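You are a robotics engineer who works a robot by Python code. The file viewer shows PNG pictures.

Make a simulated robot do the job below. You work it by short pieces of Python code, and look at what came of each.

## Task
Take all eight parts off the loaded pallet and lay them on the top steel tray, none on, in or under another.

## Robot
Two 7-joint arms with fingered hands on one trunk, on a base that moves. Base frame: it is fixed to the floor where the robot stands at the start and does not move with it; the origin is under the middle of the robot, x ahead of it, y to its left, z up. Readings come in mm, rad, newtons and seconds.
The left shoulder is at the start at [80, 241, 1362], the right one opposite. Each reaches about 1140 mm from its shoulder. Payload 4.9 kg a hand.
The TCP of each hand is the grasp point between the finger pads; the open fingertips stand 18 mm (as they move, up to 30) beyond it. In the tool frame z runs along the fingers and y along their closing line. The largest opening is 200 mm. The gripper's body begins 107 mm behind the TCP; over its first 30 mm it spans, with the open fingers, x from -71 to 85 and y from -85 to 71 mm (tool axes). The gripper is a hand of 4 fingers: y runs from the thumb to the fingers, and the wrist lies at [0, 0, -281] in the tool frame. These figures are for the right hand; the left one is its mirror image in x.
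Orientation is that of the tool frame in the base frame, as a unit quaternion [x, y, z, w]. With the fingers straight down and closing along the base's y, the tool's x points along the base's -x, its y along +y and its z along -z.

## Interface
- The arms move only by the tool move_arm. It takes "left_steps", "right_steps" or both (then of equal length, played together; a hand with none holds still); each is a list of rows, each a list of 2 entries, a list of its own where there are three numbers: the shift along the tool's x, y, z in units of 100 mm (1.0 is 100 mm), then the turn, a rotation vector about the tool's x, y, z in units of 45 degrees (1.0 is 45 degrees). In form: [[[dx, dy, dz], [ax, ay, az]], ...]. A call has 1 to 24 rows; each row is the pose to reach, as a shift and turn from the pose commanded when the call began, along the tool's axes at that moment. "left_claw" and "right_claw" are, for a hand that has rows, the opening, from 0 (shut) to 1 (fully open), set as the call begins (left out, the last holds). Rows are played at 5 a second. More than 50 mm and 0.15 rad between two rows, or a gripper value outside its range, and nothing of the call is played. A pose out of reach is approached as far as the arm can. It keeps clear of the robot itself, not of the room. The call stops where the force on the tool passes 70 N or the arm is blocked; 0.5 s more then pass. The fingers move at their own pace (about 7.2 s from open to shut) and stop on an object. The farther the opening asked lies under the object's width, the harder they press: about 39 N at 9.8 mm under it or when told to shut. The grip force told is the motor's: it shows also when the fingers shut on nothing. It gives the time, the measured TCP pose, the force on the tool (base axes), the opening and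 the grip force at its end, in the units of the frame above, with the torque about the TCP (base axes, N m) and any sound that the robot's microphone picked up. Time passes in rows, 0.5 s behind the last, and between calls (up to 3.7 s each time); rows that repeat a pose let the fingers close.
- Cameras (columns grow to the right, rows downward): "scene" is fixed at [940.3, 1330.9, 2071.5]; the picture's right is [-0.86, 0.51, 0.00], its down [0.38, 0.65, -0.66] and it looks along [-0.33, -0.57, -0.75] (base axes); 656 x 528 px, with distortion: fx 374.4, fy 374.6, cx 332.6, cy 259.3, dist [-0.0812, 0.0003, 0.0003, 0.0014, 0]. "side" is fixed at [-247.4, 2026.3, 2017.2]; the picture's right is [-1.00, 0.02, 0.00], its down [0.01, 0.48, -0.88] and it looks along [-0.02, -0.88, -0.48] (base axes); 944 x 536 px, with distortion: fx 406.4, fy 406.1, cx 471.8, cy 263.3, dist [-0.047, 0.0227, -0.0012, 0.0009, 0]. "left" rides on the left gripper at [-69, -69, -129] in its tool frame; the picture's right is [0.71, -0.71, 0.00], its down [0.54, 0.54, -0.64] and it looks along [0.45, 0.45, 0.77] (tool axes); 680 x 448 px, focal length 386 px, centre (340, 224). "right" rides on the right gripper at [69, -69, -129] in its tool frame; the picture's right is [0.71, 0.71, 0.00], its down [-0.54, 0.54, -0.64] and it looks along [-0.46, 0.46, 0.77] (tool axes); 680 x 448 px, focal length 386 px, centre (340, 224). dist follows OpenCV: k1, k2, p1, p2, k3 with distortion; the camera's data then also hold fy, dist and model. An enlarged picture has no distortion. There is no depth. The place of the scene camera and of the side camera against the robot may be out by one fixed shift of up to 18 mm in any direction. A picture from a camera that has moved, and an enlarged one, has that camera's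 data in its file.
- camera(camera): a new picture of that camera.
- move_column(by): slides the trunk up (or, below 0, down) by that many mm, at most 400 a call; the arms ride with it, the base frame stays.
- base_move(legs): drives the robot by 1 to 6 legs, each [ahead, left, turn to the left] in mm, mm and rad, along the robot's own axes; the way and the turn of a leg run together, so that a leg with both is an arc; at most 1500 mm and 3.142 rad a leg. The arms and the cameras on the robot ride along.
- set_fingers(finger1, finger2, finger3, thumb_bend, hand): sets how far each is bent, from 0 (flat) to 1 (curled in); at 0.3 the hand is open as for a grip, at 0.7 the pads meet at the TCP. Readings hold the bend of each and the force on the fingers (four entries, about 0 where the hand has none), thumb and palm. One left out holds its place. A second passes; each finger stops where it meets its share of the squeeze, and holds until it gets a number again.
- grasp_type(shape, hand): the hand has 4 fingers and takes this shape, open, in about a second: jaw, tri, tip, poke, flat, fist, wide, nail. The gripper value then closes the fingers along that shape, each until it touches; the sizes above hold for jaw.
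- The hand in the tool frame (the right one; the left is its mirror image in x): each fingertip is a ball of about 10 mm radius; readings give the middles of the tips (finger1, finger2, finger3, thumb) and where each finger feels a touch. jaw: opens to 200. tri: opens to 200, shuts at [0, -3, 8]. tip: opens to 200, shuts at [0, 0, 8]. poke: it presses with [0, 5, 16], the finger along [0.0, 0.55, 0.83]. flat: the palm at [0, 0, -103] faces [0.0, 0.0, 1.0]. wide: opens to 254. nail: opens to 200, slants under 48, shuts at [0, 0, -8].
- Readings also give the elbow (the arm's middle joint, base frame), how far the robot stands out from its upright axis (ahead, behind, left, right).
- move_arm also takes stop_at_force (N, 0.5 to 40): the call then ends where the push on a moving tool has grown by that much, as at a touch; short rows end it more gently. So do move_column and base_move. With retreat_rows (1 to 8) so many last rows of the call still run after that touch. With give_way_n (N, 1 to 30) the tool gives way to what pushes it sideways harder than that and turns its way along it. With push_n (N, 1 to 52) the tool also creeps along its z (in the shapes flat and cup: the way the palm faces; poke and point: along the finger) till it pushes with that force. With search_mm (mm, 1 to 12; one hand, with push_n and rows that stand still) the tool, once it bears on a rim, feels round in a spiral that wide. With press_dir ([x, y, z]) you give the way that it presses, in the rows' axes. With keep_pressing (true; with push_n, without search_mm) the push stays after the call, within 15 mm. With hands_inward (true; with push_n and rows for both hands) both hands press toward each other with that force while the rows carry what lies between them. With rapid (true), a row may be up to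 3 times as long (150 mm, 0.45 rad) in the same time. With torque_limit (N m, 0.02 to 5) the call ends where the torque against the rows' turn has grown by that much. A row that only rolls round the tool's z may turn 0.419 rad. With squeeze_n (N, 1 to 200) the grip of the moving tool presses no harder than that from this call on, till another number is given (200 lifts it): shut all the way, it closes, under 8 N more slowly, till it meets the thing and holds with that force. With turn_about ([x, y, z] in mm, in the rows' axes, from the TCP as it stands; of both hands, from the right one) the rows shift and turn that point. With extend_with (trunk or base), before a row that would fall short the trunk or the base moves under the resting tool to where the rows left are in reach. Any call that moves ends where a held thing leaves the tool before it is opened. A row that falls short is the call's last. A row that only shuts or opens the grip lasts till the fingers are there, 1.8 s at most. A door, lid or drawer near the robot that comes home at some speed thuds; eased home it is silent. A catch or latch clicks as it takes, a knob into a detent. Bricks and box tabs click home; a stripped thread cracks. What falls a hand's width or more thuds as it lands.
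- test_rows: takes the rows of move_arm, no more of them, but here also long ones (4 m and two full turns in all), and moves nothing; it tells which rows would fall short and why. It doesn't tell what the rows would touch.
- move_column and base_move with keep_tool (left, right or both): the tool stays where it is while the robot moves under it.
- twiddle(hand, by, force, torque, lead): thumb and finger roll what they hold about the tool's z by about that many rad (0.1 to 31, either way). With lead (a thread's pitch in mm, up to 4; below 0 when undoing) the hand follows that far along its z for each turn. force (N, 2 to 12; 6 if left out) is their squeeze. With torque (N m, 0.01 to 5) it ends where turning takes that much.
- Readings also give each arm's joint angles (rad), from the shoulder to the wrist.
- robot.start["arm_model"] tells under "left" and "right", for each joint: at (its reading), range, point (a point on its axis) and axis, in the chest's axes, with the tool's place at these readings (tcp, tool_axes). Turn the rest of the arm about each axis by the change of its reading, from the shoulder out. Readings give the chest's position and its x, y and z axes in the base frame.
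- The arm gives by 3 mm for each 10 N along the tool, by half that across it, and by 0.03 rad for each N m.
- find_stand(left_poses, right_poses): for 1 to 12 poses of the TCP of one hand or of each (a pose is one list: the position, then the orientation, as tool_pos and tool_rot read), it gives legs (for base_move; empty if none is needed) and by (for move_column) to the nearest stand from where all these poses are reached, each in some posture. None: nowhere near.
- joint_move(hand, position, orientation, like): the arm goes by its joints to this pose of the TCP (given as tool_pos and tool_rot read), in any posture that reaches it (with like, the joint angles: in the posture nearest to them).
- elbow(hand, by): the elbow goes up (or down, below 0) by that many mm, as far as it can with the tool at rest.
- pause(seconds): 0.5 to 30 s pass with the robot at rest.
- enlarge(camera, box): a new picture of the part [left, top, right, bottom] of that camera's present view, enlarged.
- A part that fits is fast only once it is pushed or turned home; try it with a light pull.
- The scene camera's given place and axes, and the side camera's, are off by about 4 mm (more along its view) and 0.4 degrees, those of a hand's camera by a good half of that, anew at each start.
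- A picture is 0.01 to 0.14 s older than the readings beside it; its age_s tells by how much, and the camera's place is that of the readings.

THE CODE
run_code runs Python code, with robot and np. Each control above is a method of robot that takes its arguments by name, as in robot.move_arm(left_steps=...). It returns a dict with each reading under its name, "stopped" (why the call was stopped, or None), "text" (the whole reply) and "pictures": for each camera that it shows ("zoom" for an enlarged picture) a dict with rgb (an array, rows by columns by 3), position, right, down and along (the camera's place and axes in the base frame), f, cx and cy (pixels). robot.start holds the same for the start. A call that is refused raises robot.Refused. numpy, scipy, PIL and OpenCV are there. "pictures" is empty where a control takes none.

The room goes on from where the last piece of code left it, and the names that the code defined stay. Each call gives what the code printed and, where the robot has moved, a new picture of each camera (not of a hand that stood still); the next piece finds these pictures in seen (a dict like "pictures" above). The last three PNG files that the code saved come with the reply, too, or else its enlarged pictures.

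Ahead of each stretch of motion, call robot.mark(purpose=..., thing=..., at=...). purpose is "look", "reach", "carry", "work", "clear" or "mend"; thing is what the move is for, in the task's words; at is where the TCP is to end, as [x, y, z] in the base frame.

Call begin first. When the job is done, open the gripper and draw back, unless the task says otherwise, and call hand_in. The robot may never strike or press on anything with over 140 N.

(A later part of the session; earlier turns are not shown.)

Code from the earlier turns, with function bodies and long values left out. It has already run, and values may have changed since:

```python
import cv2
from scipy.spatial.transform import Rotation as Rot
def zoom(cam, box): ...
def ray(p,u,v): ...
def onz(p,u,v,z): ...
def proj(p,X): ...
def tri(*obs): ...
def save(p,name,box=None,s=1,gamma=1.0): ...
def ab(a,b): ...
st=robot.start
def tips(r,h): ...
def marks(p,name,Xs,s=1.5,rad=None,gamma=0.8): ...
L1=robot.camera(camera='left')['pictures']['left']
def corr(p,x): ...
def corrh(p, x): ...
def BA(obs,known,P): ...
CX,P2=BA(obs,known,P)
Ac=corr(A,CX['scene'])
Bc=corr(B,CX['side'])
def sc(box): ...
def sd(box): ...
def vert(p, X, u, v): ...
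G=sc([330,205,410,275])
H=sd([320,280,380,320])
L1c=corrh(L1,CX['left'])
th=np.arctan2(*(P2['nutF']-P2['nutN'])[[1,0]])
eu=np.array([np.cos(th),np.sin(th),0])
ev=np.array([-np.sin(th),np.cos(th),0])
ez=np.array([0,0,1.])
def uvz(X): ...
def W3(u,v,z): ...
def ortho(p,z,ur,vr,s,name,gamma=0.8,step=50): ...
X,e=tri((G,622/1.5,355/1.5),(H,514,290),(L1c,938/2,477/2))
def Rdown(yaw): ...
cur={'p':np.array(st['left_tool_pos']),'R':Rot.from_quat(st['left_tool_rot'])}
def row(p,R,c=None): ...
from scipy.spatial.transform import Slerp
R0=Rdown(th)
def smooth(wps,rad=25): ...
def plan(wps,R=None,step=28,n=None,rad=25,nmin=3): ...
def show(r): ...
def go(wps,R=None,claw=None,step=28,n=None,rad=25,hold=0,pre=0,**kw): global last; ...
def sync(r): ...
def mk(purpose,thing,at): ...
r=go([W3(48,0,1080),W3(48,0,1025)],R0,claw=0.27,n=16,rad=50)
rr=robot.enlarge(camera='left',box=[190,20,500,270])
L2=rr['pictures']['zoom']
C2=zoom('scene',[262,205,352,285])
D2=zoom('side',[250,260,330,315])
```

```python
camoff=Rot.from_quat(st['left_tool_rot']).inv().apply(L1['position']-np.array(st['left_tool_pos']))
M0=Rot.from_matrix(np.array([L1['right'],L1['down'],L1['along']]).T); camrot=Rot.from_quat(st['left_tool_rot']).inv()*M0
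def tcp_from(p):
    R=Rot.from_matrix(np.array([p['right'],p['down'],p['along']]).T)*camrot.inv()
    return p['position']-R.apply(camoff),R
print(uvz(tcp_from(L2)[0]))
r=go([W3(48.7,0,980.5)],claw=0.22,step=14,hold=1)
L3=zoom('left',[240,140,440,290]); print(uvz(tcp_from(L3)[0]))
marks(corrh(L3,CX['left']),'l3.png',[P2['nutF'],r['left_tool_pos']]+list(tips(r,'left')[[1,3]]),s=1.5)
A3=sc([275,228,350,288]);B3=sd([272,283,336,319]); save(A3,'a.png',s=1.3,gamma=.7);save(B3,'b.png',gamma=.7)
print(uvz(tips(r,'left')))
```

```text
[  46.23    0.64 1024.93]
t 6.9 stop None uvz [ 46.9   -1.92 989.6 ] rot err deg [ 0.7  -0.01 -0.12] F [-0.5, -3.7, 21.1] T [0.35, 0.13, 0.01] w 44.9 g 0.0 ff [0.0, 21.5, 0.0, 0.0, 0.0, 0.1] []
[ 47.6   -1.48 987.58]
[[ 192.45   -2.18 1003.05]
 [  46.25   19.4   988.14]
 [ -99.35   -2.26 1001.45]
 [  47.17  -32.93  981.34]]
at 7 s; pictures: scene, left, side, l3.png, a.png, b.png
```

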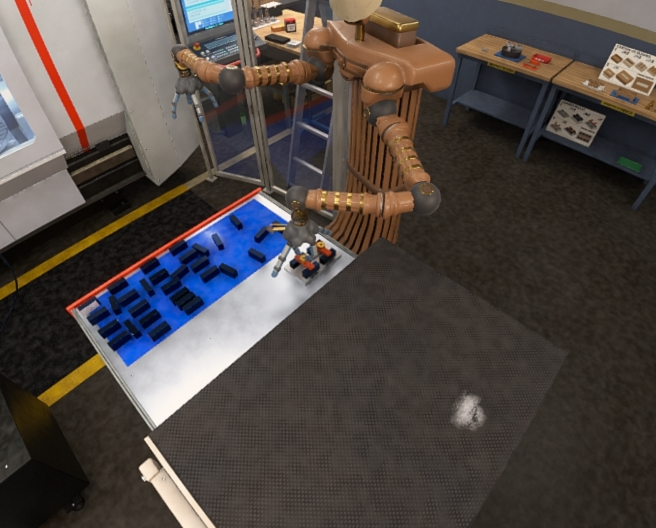

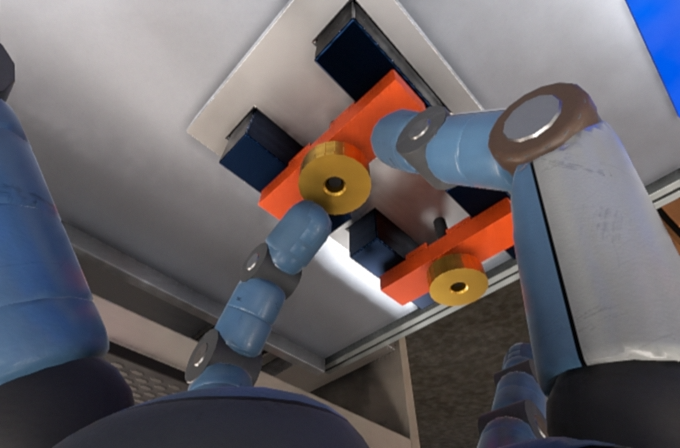

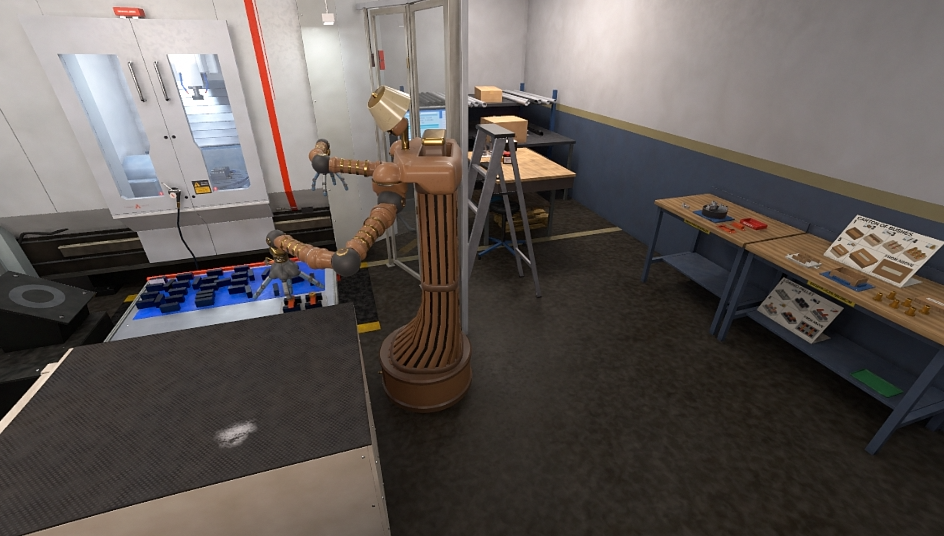

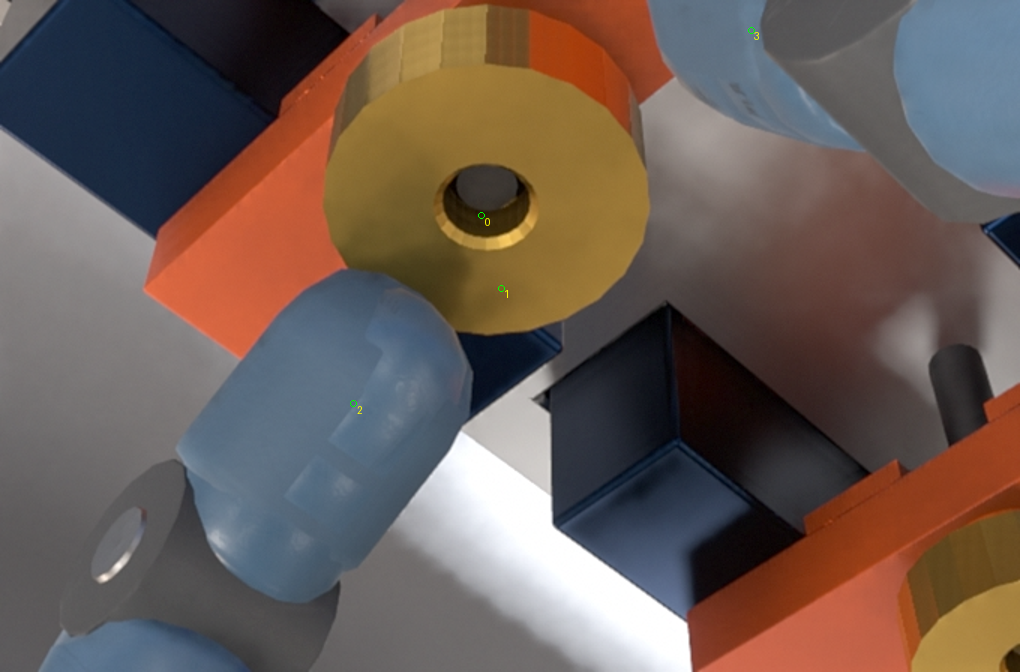

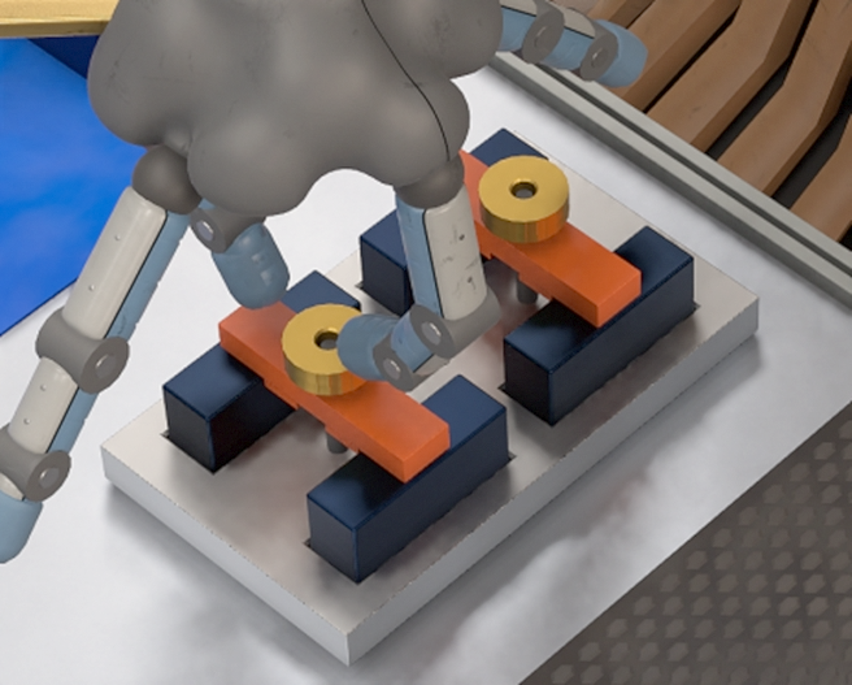

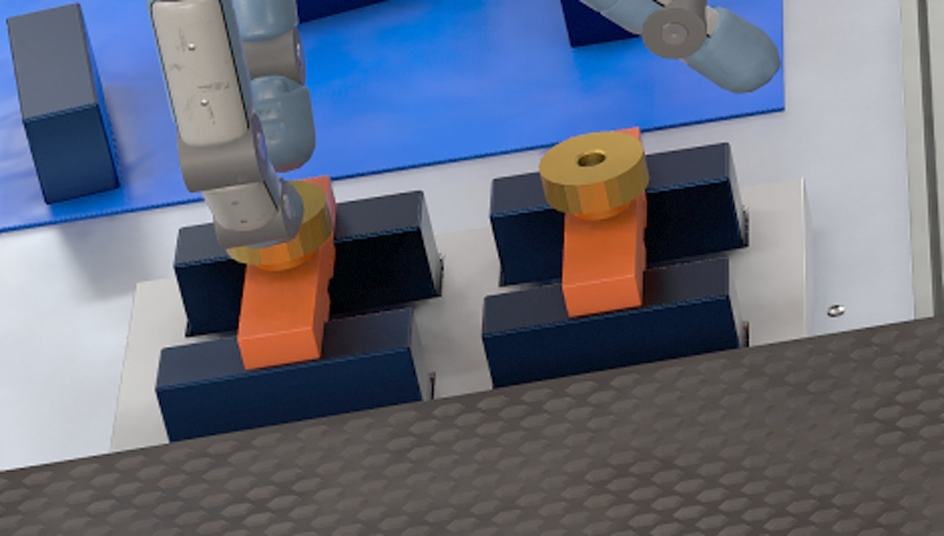

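```python
print(last['text'])
L3=zoom('left',[200,60,480,320]); print(uvz(tcp_from(L3)[0]))
L3c=corrh(L3,CX['left'])
marks(L3c,'l3.png',list(tips(last,'left')[[1,3]]),s=1.5,rad=10)
marks(L3c,'l4.png',list(P2.values()),s=1.5)
```

```text
time: 6.9
left_tool_pos: [555.2, 453.3, 989.6]
left_tool_rot: [-0.147, 0.989, 0.006, 0.001]
left_ft_force: [-0.5, -3.7, 21.1]
left_wrist_torque: [0.35, 0.13, 0.01]
left_width: 44.9
left_grasp_force: 0.0
left_shape: tip
left_bend: [0.0, 0.68, 0.0, 0.61]
left_finger forces: [0.0, 21.5, 0.0, 0.0, 0.0, 0.1]
left_fingertips: [[-145.6, 0.2, -12.9], [0.7, 21.3, 1.7], [146.2, -0.5, -12.4], [-0.3, -31.1, 7.9]]
left_touch: [-, [-0.1, 16.8, 12.4], -, -]
left_joint angles: [1.398, 1.379, -1.649, 2.033, 1.354, -1.592, 2.512]
left_elbow: [197.2, 664.7, 1274.0]
right_tool_pos: [638.1, -583.9, 1160.0]
right_tool_rot: [0.0, 1.0, 0.0, -0.001]
right_ft_force: [0.6, 0.1, -0.1]
right_wrist_torque: [-0.04, 0.03, -0.01]
right_width: 199.5
right_grasp_force: 0.1
right_shape: jaw
right_bend: [0.3, 0.3, 0.3, 0.3]
right_finger forces: [0.0, 0.1, 0.0, 0.0, 0.1, 0.0]
right_fingertips: [[108.8, 0.2, 7.9], [0.5, 108.8, 8.4], [-108.5, -0.3, 7.5], [-0.2, -110.3, 8.3]]
right_joint angles: [-0.222, 1.721, 1.55, 1.611, 1.422, 1.583, 0.18]
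right_elbow: [519.3, -180.9, 1430.6]
left joints allow a turn about the tool's z of: [5.411, -0.524]
trunk travel left (down, up): [-380.0, 460.0]
robot x, y, heading: [0.5, 1.4, 0.003]
stands out: [759.0, 300.0, 751.0, 704.0]
chest position: [5.3, -0.9, 1361.9]
chest axes: [[1.0, -0.0003, -0.0032], [0.0003, 1.0, 0.0002], [0.0032, -0.0002, 1.0]]
[ 47.6   -1.48 987.58]
at 7 s; pictures: l3.png, l4.png
```

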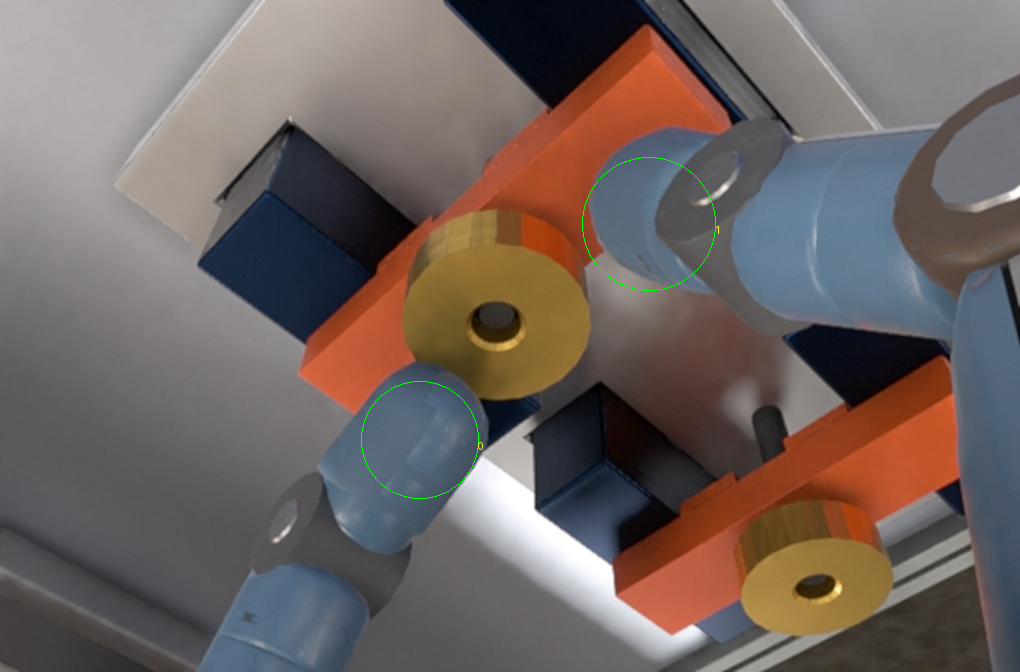

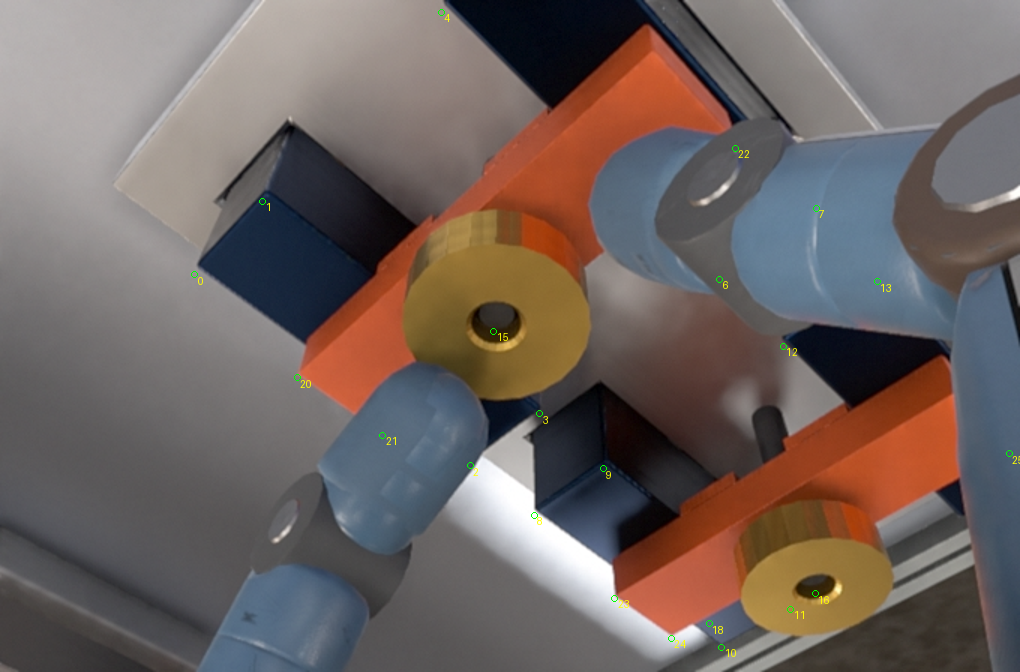

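```python
def play(ps,claw=None,R=None,**kw):
    global last
    R=cur['R'] if R is None else R
    rows=[row(p,R) for p in ps]
    if claw is not None: kw['left_claw']=claw
    r=robot.move_arm(left_steps=rows,**kw); last=r
    if r['stopped']: sync(r)
    else: cur['p']=np.array(ps[-1]);cur['R']=R
    show(r); return r
mk('mend','far nut on the loaded pallet',W3(48.5,0,980.5))
r=play([W3(48.5,0,z) for z in (989,995,997,995,992,989,986,983.5,981.5,980.5)],claw=0.28)
print(uvz(tips(r,'left')))
L3=zoom('left',[200,60,480,320]); print(uvz(tcp_from(L3)[0]))
marks(corrh(L3,CX['left']),'l4.png',list(P2.values()),s=1.5)
A3=sc([275,228,350,288]);B3=sd([272,283,336,319]); save(A3,'a.png',s=1.3,gamma=.7);save(B3,'b.png',gamma=.7)
```

```text
t 9.2 stop None uvz [ 47.93  -1.3  982.9 ] rot err deg [-0.02  0.11  0.11] F [0.2, 0.2, -0.4] T [0.0, 0.04, 0.02] w 57.1 g 0.0 ff [0.0, 0.0, 0.1, 0.0, 0.0, 0.1] []
[[193.55  -0.83 995.51]
 [ 48.34  36.81 975.11]
 [-98.24  -2.07 995.59]
 [ 47.88 -39.2  974.09]]
[ 48.33  -0.03 980.71]
at 9 s; pictures: scene, left, side, l4.png, a.png, b.png
```

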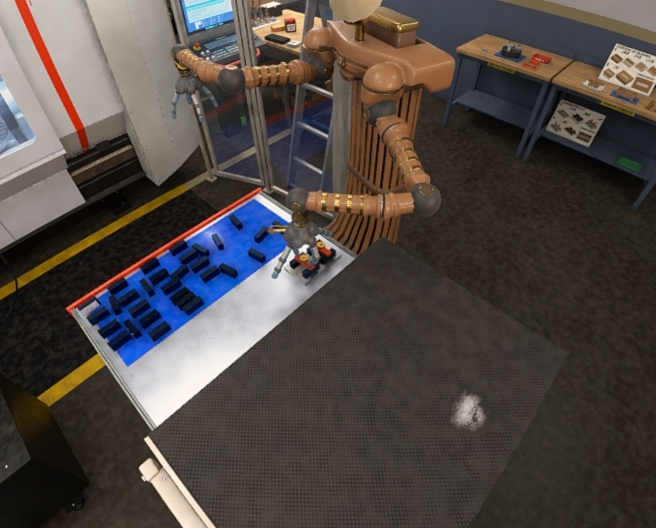

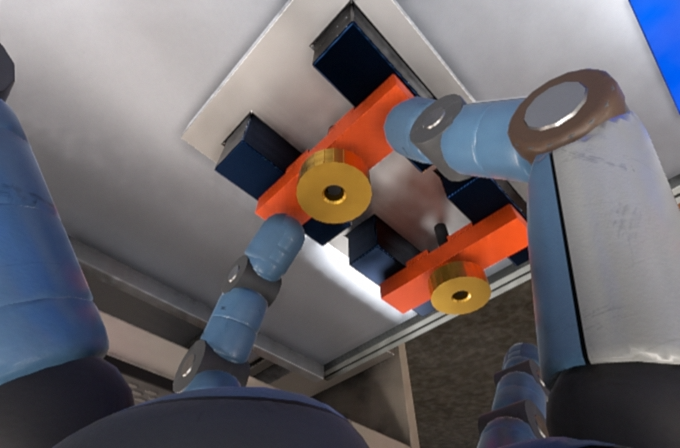

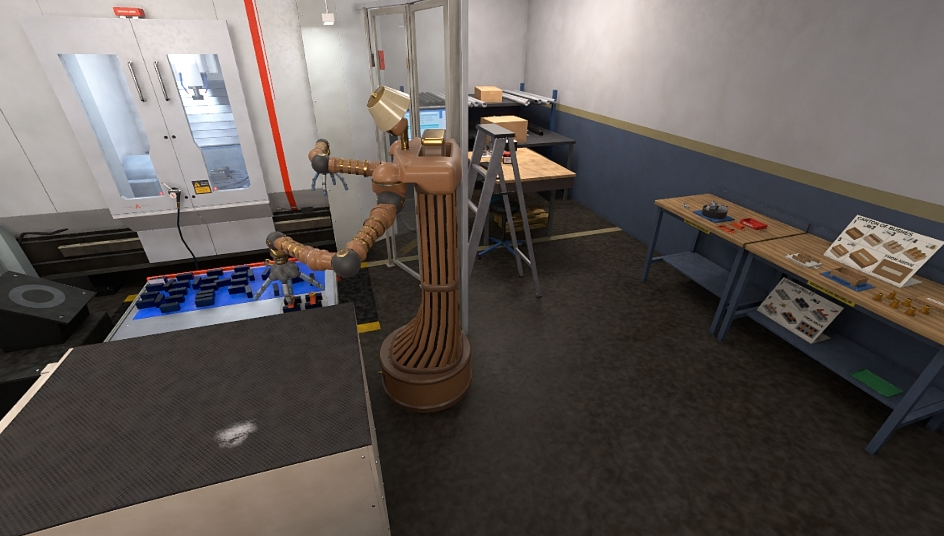

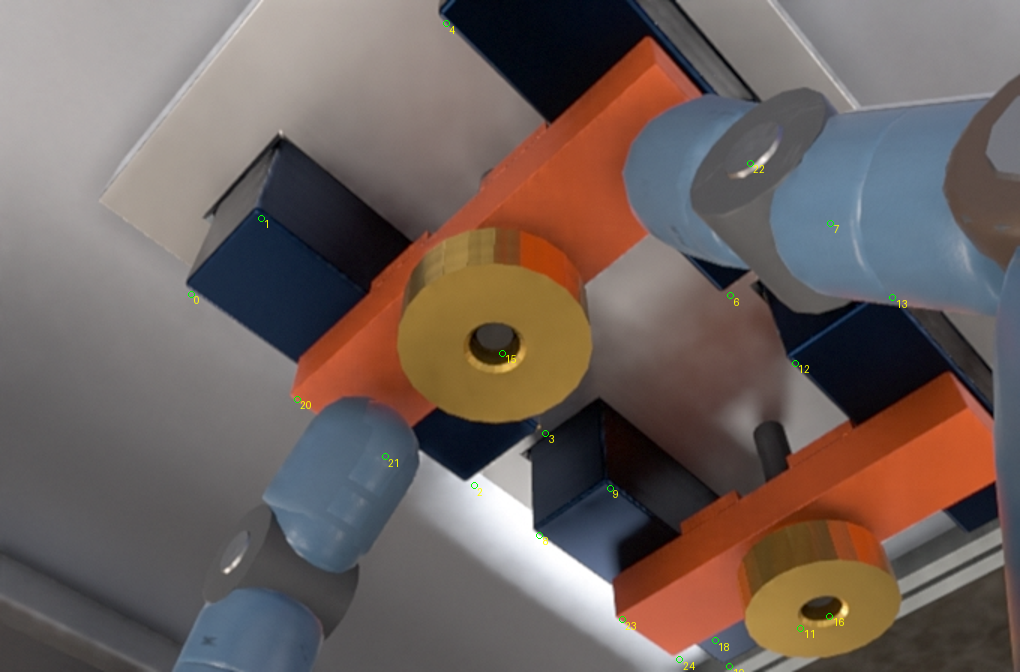

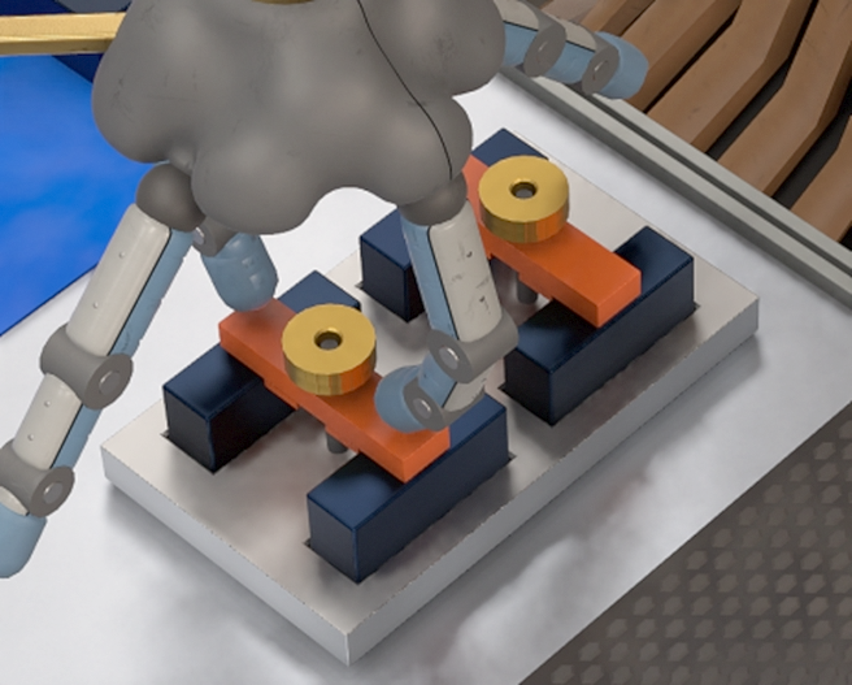

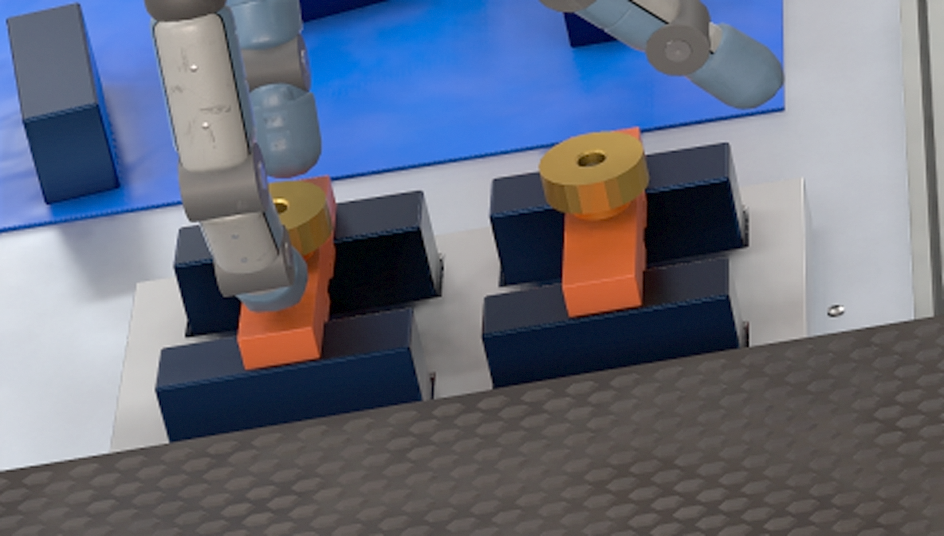

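```python
mk('reach','far nut on the loaded pallet',W3(48,0,980.5))
r=play([W3(48.5,0.5,z) for z in (979.3,978.2,978.2)],claw=0.19)
print(uvz(tips(r,'left')))
mk('work','unscrew the far nut',W3(48,0,995))
r=robot.twiddle(hand='left',by=-6.3,force=8,lead=-1.25); last=r; show(r); print(r['text'])
def look(box=[200,60,480,320]):
    global L3,A3,B3
    L3=corrh(zoom('left',box),CX['left']); save(L3,'l4.png',s=1.3,gamma=.8)
    A3=sc([275,228,350,288]);B3=sd([272,278,336,314]); save(A3,'a.png',s=1.3,gamma=.7);save(B3,'b.png',gamma=.7)
look()
```

```text
t 10.3 stop None uvz [ 47.84  -0.22 979.5 ] rot err deg [-0.02  0.11  0.11] F [-0.4, -0.8, -0.2] T [-0.02, -0.01, 0.02] w 39.6 g 0.1 ff [0.0, 0.4, 0.0, 0.0, 0.0, 0.0] []
[[191.36   0.24 989.92]
 [ 47.97  26.98 972.01]
 [-96.14  -0.89 989.68]
 [ 48.78 -28.72 972.99]]
t 40.7 stop None uvz [ 46.78   0.41 979.5 ] rot err deg [-0.45 -0.07  1.61] F [0.7, -0.5, 0.4] T [0.0, -0.02, 0.01] w 47.3 g 0.1 ff [0.0, 0.0, 0.1, 0.0, 0.1, 0.0] []
time: 40.7
left_tool_pos: [554.4, 455.5, 979.5]
left_tool_rot: [-0.162, 0.987, -0.004, 0.0]
left_ft_force: [0.7, -0.5, 0.4]
left_mean force: [-0.09, 0.0, 0.14]
left_wrist_torque: [0.0, -0.02, 0.01]
left_width: 47.3
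left_grasp_force: 0.1
left_shape: tip
left_bend: [0.0, 0.61, 0.0, 0.61]
left_finger forces: [0.0, 0.0, 0.1, 0.0, 0.1, 0.0]
left_fingertips: [[-145.3, -0.6, -12.8], [-0.7, 33.1, 7.7], [144.0, -0.4, -9.9], [0.0, -33.3, 8.0]]
left_joint angles: [1.389, 0.988, -1.384, 2.028, 1.094, -1.955, 2.381]
left_elbow: [186.1, 603.7, 1123.1]
right_tool_pos: [640.0, -581.3, 1159.6]
right_tool_rot: [0.0, 1.0, -0.001, -0.001]
right_ft_force: [0.7, 0.0, 0.2]
right_mean force: [-0.09, 0.02, 0.11]
right_wrist_torque: [0.0, 0.02, -0.02]
right_width: 199.5
right_grasp_force: 0.1
right_shape: jaw
right_bend: [0.3, 0.3, 0.3, 0.3]
right_finger forces: [0.0, 0.0, 0.0, 0.1, 0.1, 0.0]
right_fingertips: [[108.8, 0.2, 7.9], [0.5, 108.8, 8.4], [-108.5, -0.3, 7.5], [-0.2, -110.3, 8.3]]
right_joint angles: [-0.223, 1.721, 1.55, 1.614, 1.422, 1.583, 0.176]
right_elbow: [522.8, -181.6, 1426.9]
trunk travel left (down, up): [-380.0, 460.0]
robot x, y, heading: [0.5, 1.4, 0.003]
stands out: [759.0, 300.0, 698.0, 702.0]
chest position: [6.3, 0.5, 1363.3]
chest axes: [[1.0, 0.0, -0.0044], [0.0, 1.0, -0.001], [0.0044, 0.001, 1.0]]
fingers rolled: -6.301
strokes: 3
at 41 s; pictures: scene, left, side, l4.png, a.png, b.png
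```

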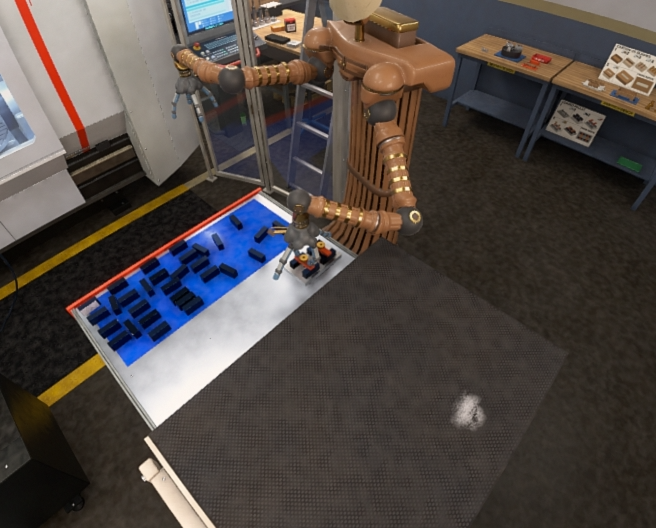

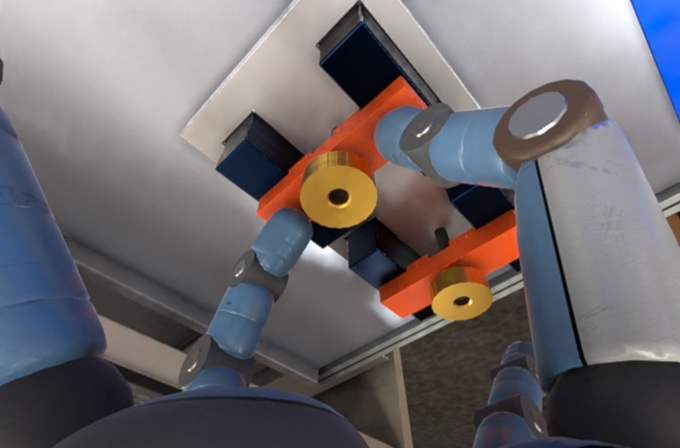

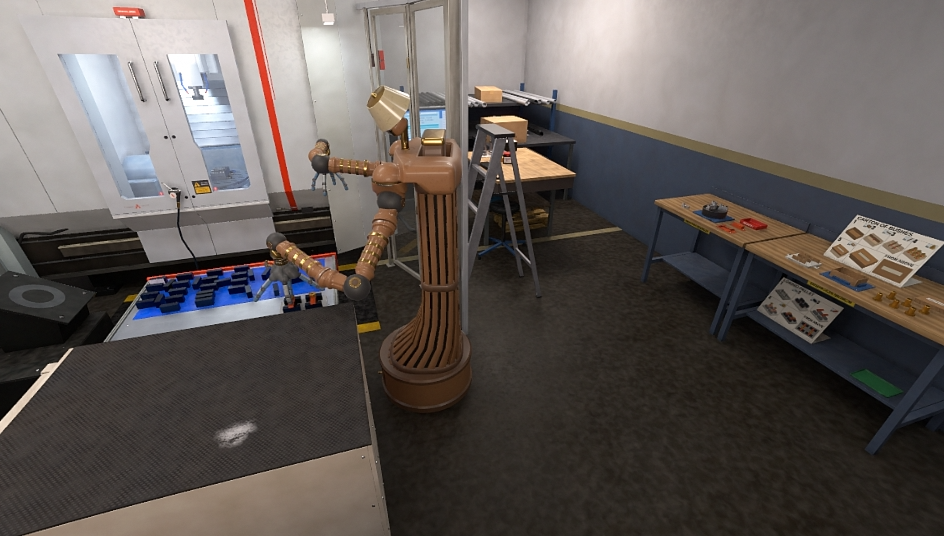

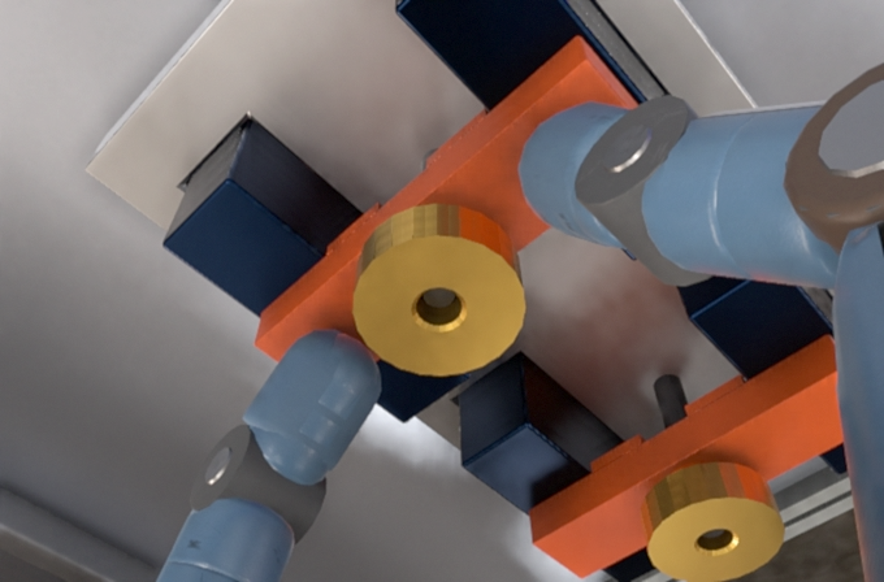

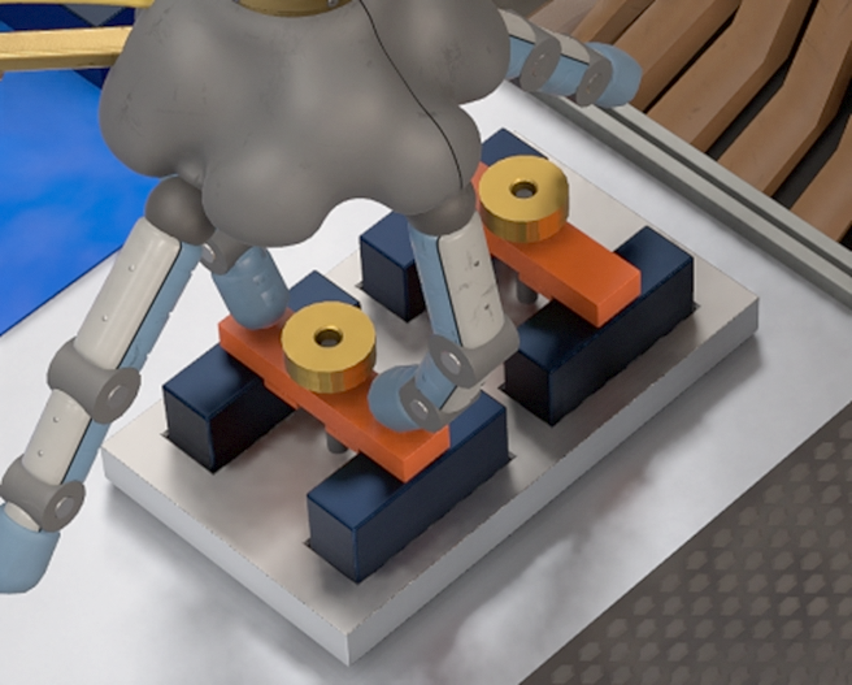

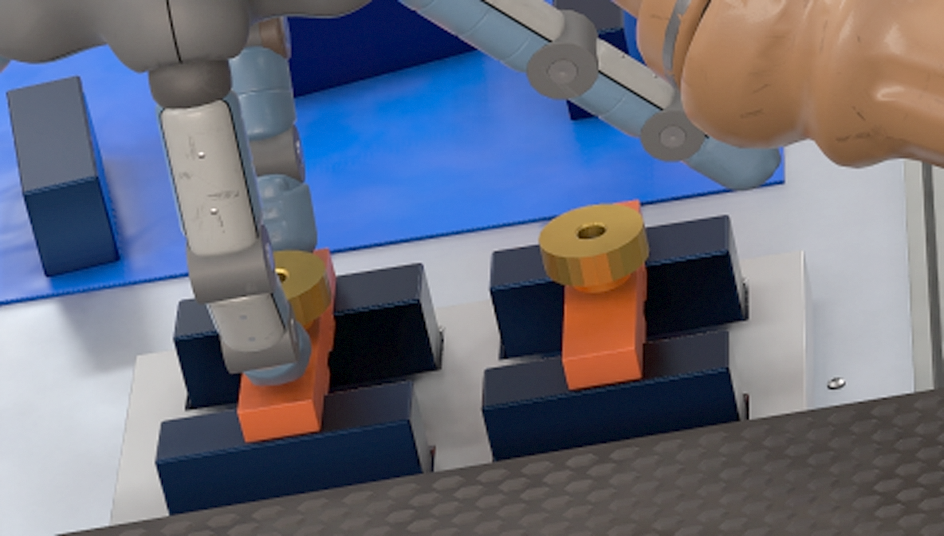

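```python
def shift(p,q,X,h=14):
    u,v=proj(p,X).astype(int)
    a=cv2.cvtColor(p['rgb'],cv2.COLOR_RGB2GRAY).astype(np.float32); b=cv2.cvtColor(q['rgb'],cv2.COLOR_RGB2GRAY).astype(np.float32)
    t=cv2.resize(a[v-h:v+h,u-h:u+h],None,fx=8,fy=8,interpolation=cv2.INTER_CUBIC); m=40
    s=cv2.resize(b[v-h-m:v+h+m,u-h-m:u+h+m],None,fx=8,fy=8,interpolation=cv2.INTER_CUBIC)
    res=cv2.matchTemplate(s,t,cv2.TM_CCOEFF_NORMED); _,mx,_,loc=cv2.minMaxLoc(res)
    d=np.array(loc)/8-m; g=proj(p,X+ez)-proj(p,X)
    return d,round(float(d@g/(g@g)),2),round(mx,2)
print(shift(Ac,A3,P2['nutF'],h=38),shift(Ac,A3,P2['nutF'],h=16),shift(Ac,A3,P2['nutN'],h=16),shift(Ac,A3,P2['pal +x-y']),shift(Ac,A3,P2['pal -x+y']))
Lf=corrh(robot.camera(camera='left')['pictures']['left'],CX['left'])
marks(Lf,'l5.png',[W3(u,161,997.4) for u in range(-229,200,40)]+[W3(u,161,972) for u in range(-229,200,40)],s=2)
Z=zoom('left',[290,140,390,240]); save(Z,'z.png',gamma=.6)
Z2=sd([300,290,322,304]); save(Z2,'z2.png',gamma=.7)
```

```text
(array([-0.5 , -1.38]), 0.94, 0.9) (array([ 0.  , -1.88]), 1.25, 0.98) (array([ 0.12, -0.38]), 0.25, 0.97) (array([ 8.12, 28.5 ]), -20.64, 0.71) (array([-0.12,  0.  ]), -0.0, 1.0)
at 41 s; pictures: l5.png, z.png, z2.png
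```

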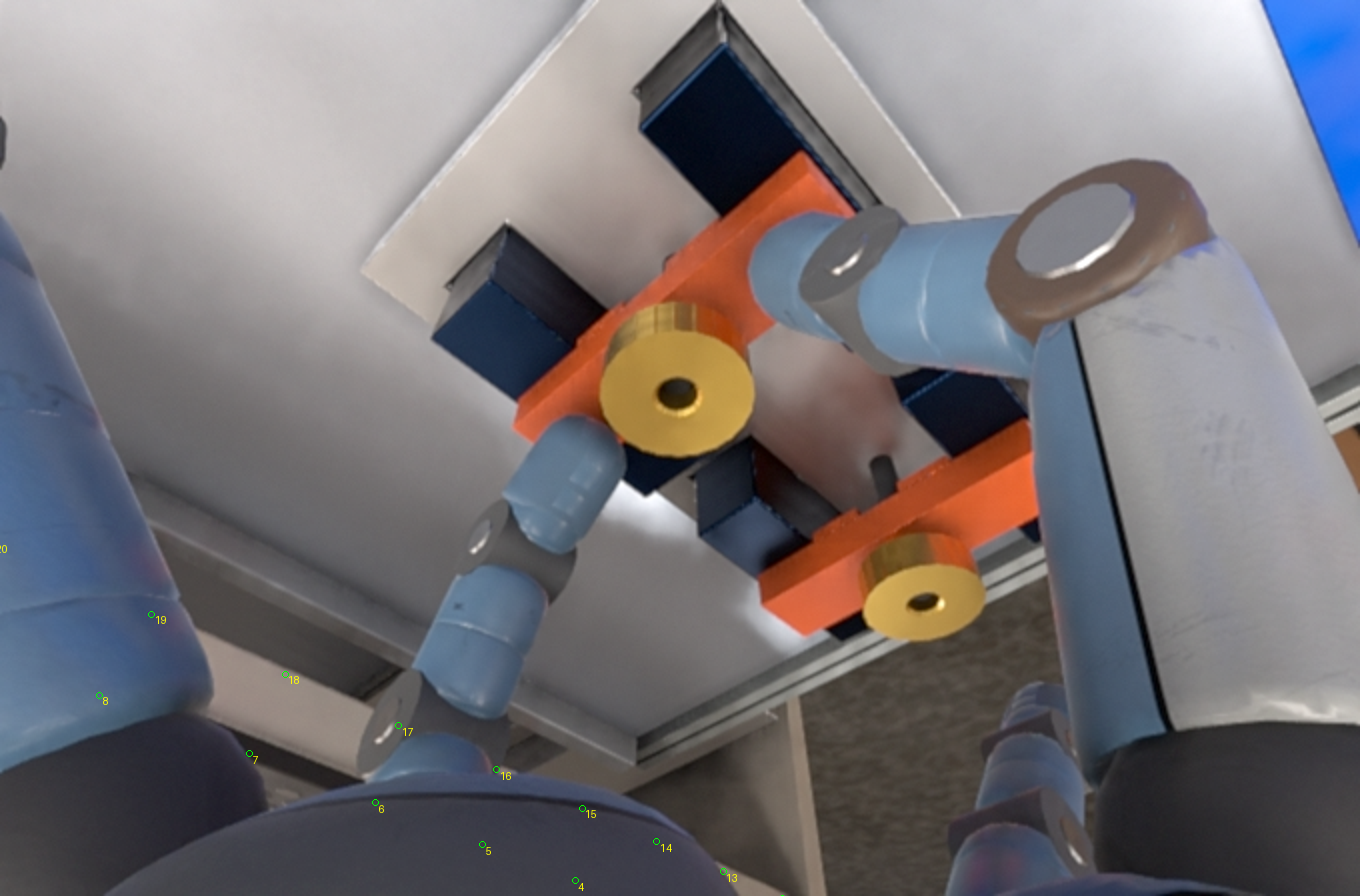

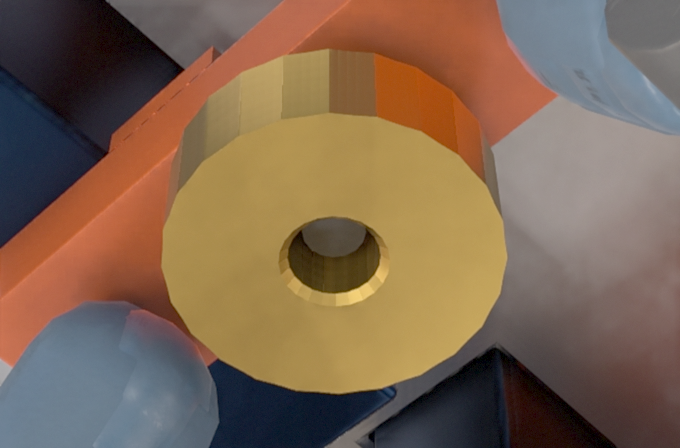

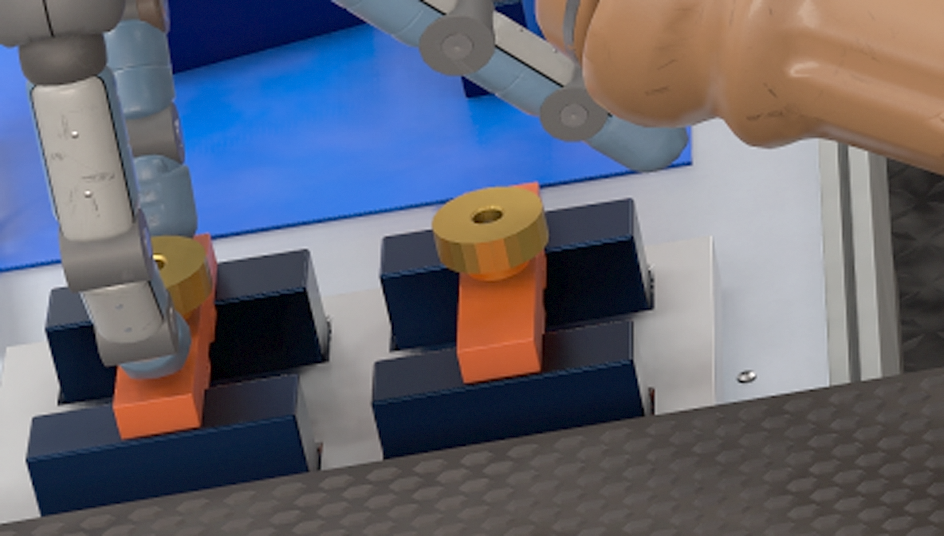

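```python
sync(last)
q4=np.pi/4
print(robot.test_rows(left_steps=[[[0,0,-0.3],[0,0,0]]]+[[[0,0,-0.3],[0,0,0.385*i/q4]] for i in range(1,14)])['text'])
mk('reach','far nut, with four fingers',W3(48,0,981.5))
r=go([W3(48,0,1010)],R0,claw=0.28,n=3)
r=robot.grasp_type(shape='jaw',hand='left'); show(r); print(r['left_joint angles'],r['left_elbow'])
last=r
```

```text
every row is in reach
left fingertips at the last pose, as now bent (base frame): [[550.0, 601.0, 1021.0], [522.0, 455.0, 1001.0], [560.0, 312.0, 1021.0], [588.0, 457.0, 1001.0]]
t 41.7 stop None uvz [  49.4     0.45 1009.8 ] rot err deg [ 0.36 -0.06 -0.12] F [-0.4, 0.8, -0.2] T [0.02, -0.03, 0.0] w 56.9 g 0.0 ff [0.0, 0.0, 0.0, 0.0, 0.0, 0.0] []
t 42.6 stop None uvz [  49.4     0.45 1009.6 ] rot err deg [ 0.15 -0.21 -0.01] F [0.7, -0.9, 0.7] T [-0.03, -0.02, -0.01] w 191.0 g 0.0 ff [0.0, 0.0, 0.1, 0.0, 0.1, 0.0] []
[1.388, 1.131, -1.424, 2.044, 1.222, -1.885, 2.435] [194.4, 634.1, 1176.4]
at 43 s; pictures: scene, left, side
```

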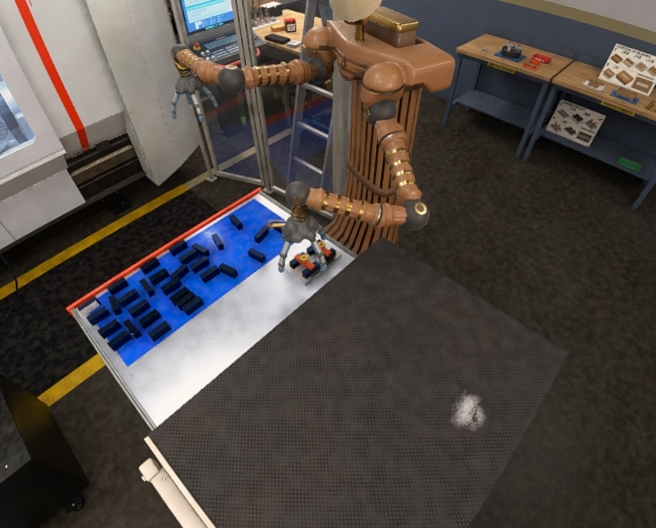

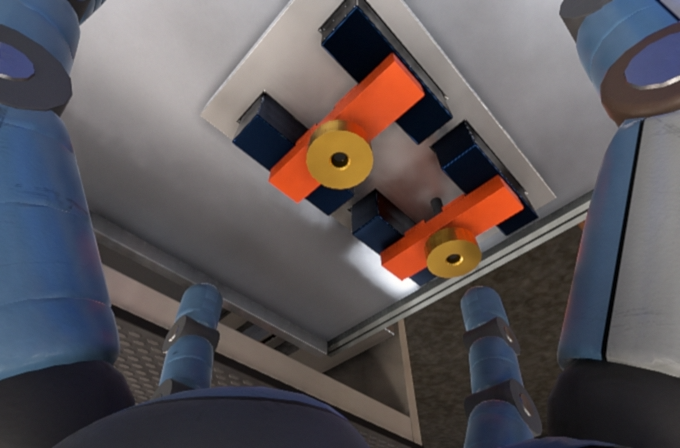

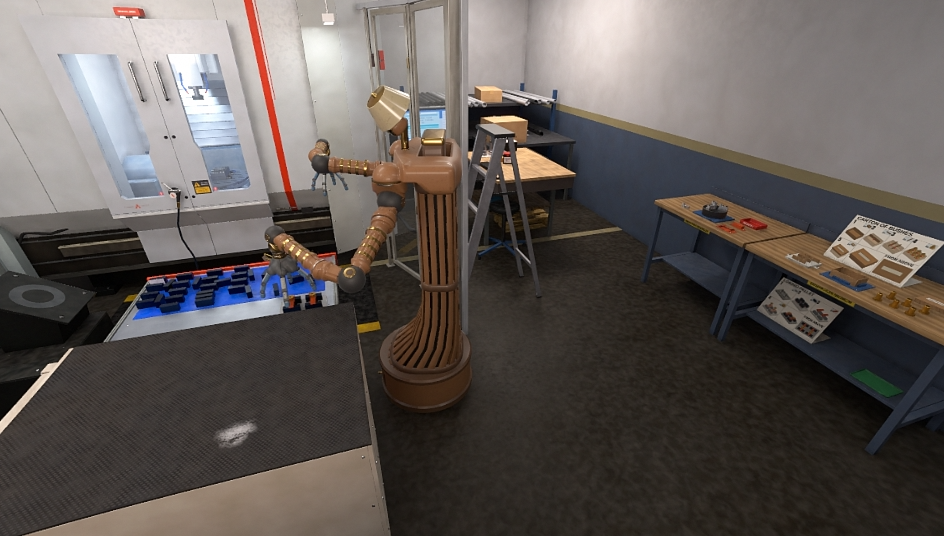

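```python
def roll(ang,claw=None,pre=0,dz=0,n=None,**kw):
    """pure roll about the tool's z; pre still rows for the grip; dz lifts first"""
    global last
    n=n or int(np.ceil(abs(ang)/0.40))+1
    w=np.ones(n); w[0]=w[-1]=0.5; a=np.cumsum(w)/w.sum()*ang
    rows=[[[0,0,0],[0,0,0]]]*pre
    if dz: rows=rows+[[[0,0,-dz/100],[0,0,float(np.sign(ang)*0.06/q4)]]]
    rows=rows+[[[0,0,-dz/100],[0,0,float(x/q4)]] for x in a]
    if claw is not None: kw['left_claw']=claw
    r=robot.move_arm(left_steps=rows,**kw); last=r
    if r['stopped']: sync(r)
    else:
        cur['p']=cur['p']+cur['R'].apply([0,0,-dz]); cur['R']=cur['R']*Rot.from_rotvec([0,0,ang])
    show(r); return r
def show(r):
    R=Rot.from_quat(r['left_tool_rot']); z=R.apply([0,0,1]); y=R.apply([0,1,0])
    F=np.array(r.get('left_mean force',r['left_ft_force']))
    print('t',r['time'],'stop',r['stopped'],'uvz',uvz(r['left_tool_pos']),'tilt',np.degrees([z@eu,z@ev]),'yaw',round(np.degrees(np.arctan2(-y@eu,y@ev)),1),'F',np.array([F@eu,F@ev,F[2]]),'T',r['left_wrist_torque'],'w',r['left_width'],'g',r['left_grasp_force'],'ff',r['left_finger forces'],'j7',r['left_joint angles'][6],'elb',r['left_elbow'][2],[l for l in r['text'].split('\n') if 'sound' in l or 'hear' in l or 'micro' in l])
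r=roll(5.05,claw=0.29,n=17)
r=go([W3(47.3,0,981.5)],n=6)
print(r['text']); print(uvz(tips(r,'left')))
look()
```

```text
t 46.6 stop None uvz [  49.32   -1.2  1010.  ] tilt [0.05 0.41] yaw 70.2 F [ 0.01 -0.32 -0.4 ] T [-0.02, 0.02, 0.0] w 57.4 g 0.0 ff [0.0, 0.0, 0.1, 0.1, 0.0, 0.0] j7 -2.525 elb 1338.4 []
t 48.1 stop None uvz [ 49.39  -0.28 981.  ] tilt [0.1  0.31] yaw 70.4 F [-0.19  0.06 -1.2 ] T [0.0, 0.05, 0.0] w 57.4 g 0.2 ff [0.1, 0.1, 0.1, 0.1, 0.0, 0.0] j7 -2.52 elb 1323.1 []
time: 48.1
left_tool_pos: [557.1, 455.6, 981.0]
left_tool_rot: [-0.691, 0.723, 0.002, 0.002]
left_ft_force: [-0.2, 0.0, -1.2]
left_wrist_torque: [0.0, 0.05, 0.0]
left_width: 57.4
left_grasp_force: 0.2
left_shape: jaw
left_bend: [0.59, 0.59, 0.59, 0.59]
left_finger forces: [0.1, 0.1, 0.1, 0.1, 0.0, 0.0]
left_fingertips: [[-38.8, -0.4, 7.4], [0.0, 37.7, 8.8], [38.1, -0.7, 7.7], [0.1, -38.9, 8.9]]
left_joint angles: [1.384, 1.499, -1.747, 2.032, 1.417, -1.449, -2.52]
left_elbow: [200.5, 670.6, 1323.1]
right_tool_pos: [640.1, -581.3, 1159.7]
right_tool_rot: [0.0, 1.0, -0.001, -0.001]
right_ft_force: [0.4, 0.1, 0.0]
right_wrist_torque: [-0.03, 0.05, 0.03]
right_width: 199.5
right_grasp_force: 0.1
right_shape: jaw
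right_bend: [0.3, 0.3, 0.3, 0.3]
right_finger forces: [0.0, 0.1, 0.0, 0.0, 0.0, 0.0]
right_fingertips: [[108.8, 0.2, 7.9], [0.5, 108.8, 8.4], [-108.5, -0.3, 7.5], [-0.2, -110.3, 8.3]]
right_joint angles: [-0.223, 1.723, 1.55, 1.614, 1.421, 1.585, 0.176]
right_elbow: [521.4, -184.0, 1430.5]
left joints allow a turn about the tool's z of: [0.349, -5.585]
trunk travel left (down, up): [-380.0, 460.0]
robot x, y, heading: [0.5, 1.4, 0.003]
stands out: [759.0, 300.0, 752.0, 702.0]
chest position: [6.1, 1.6, 1360.8]
chest axes: [[1.0, 0.0, -0.0045], [0.0, 1.0, -0.0012], [0.0045, 0.0012, 1.0]]
[[ 62.81  36.17 973.82]
 [ 13.9   12.43 972.2 ]
 [ 37.27 -36.36 973.08]
 [ 86.01 -13.39 972.09]]
at 48 s; pictures: scene, left, side, l4.png, a.png, b.png
```

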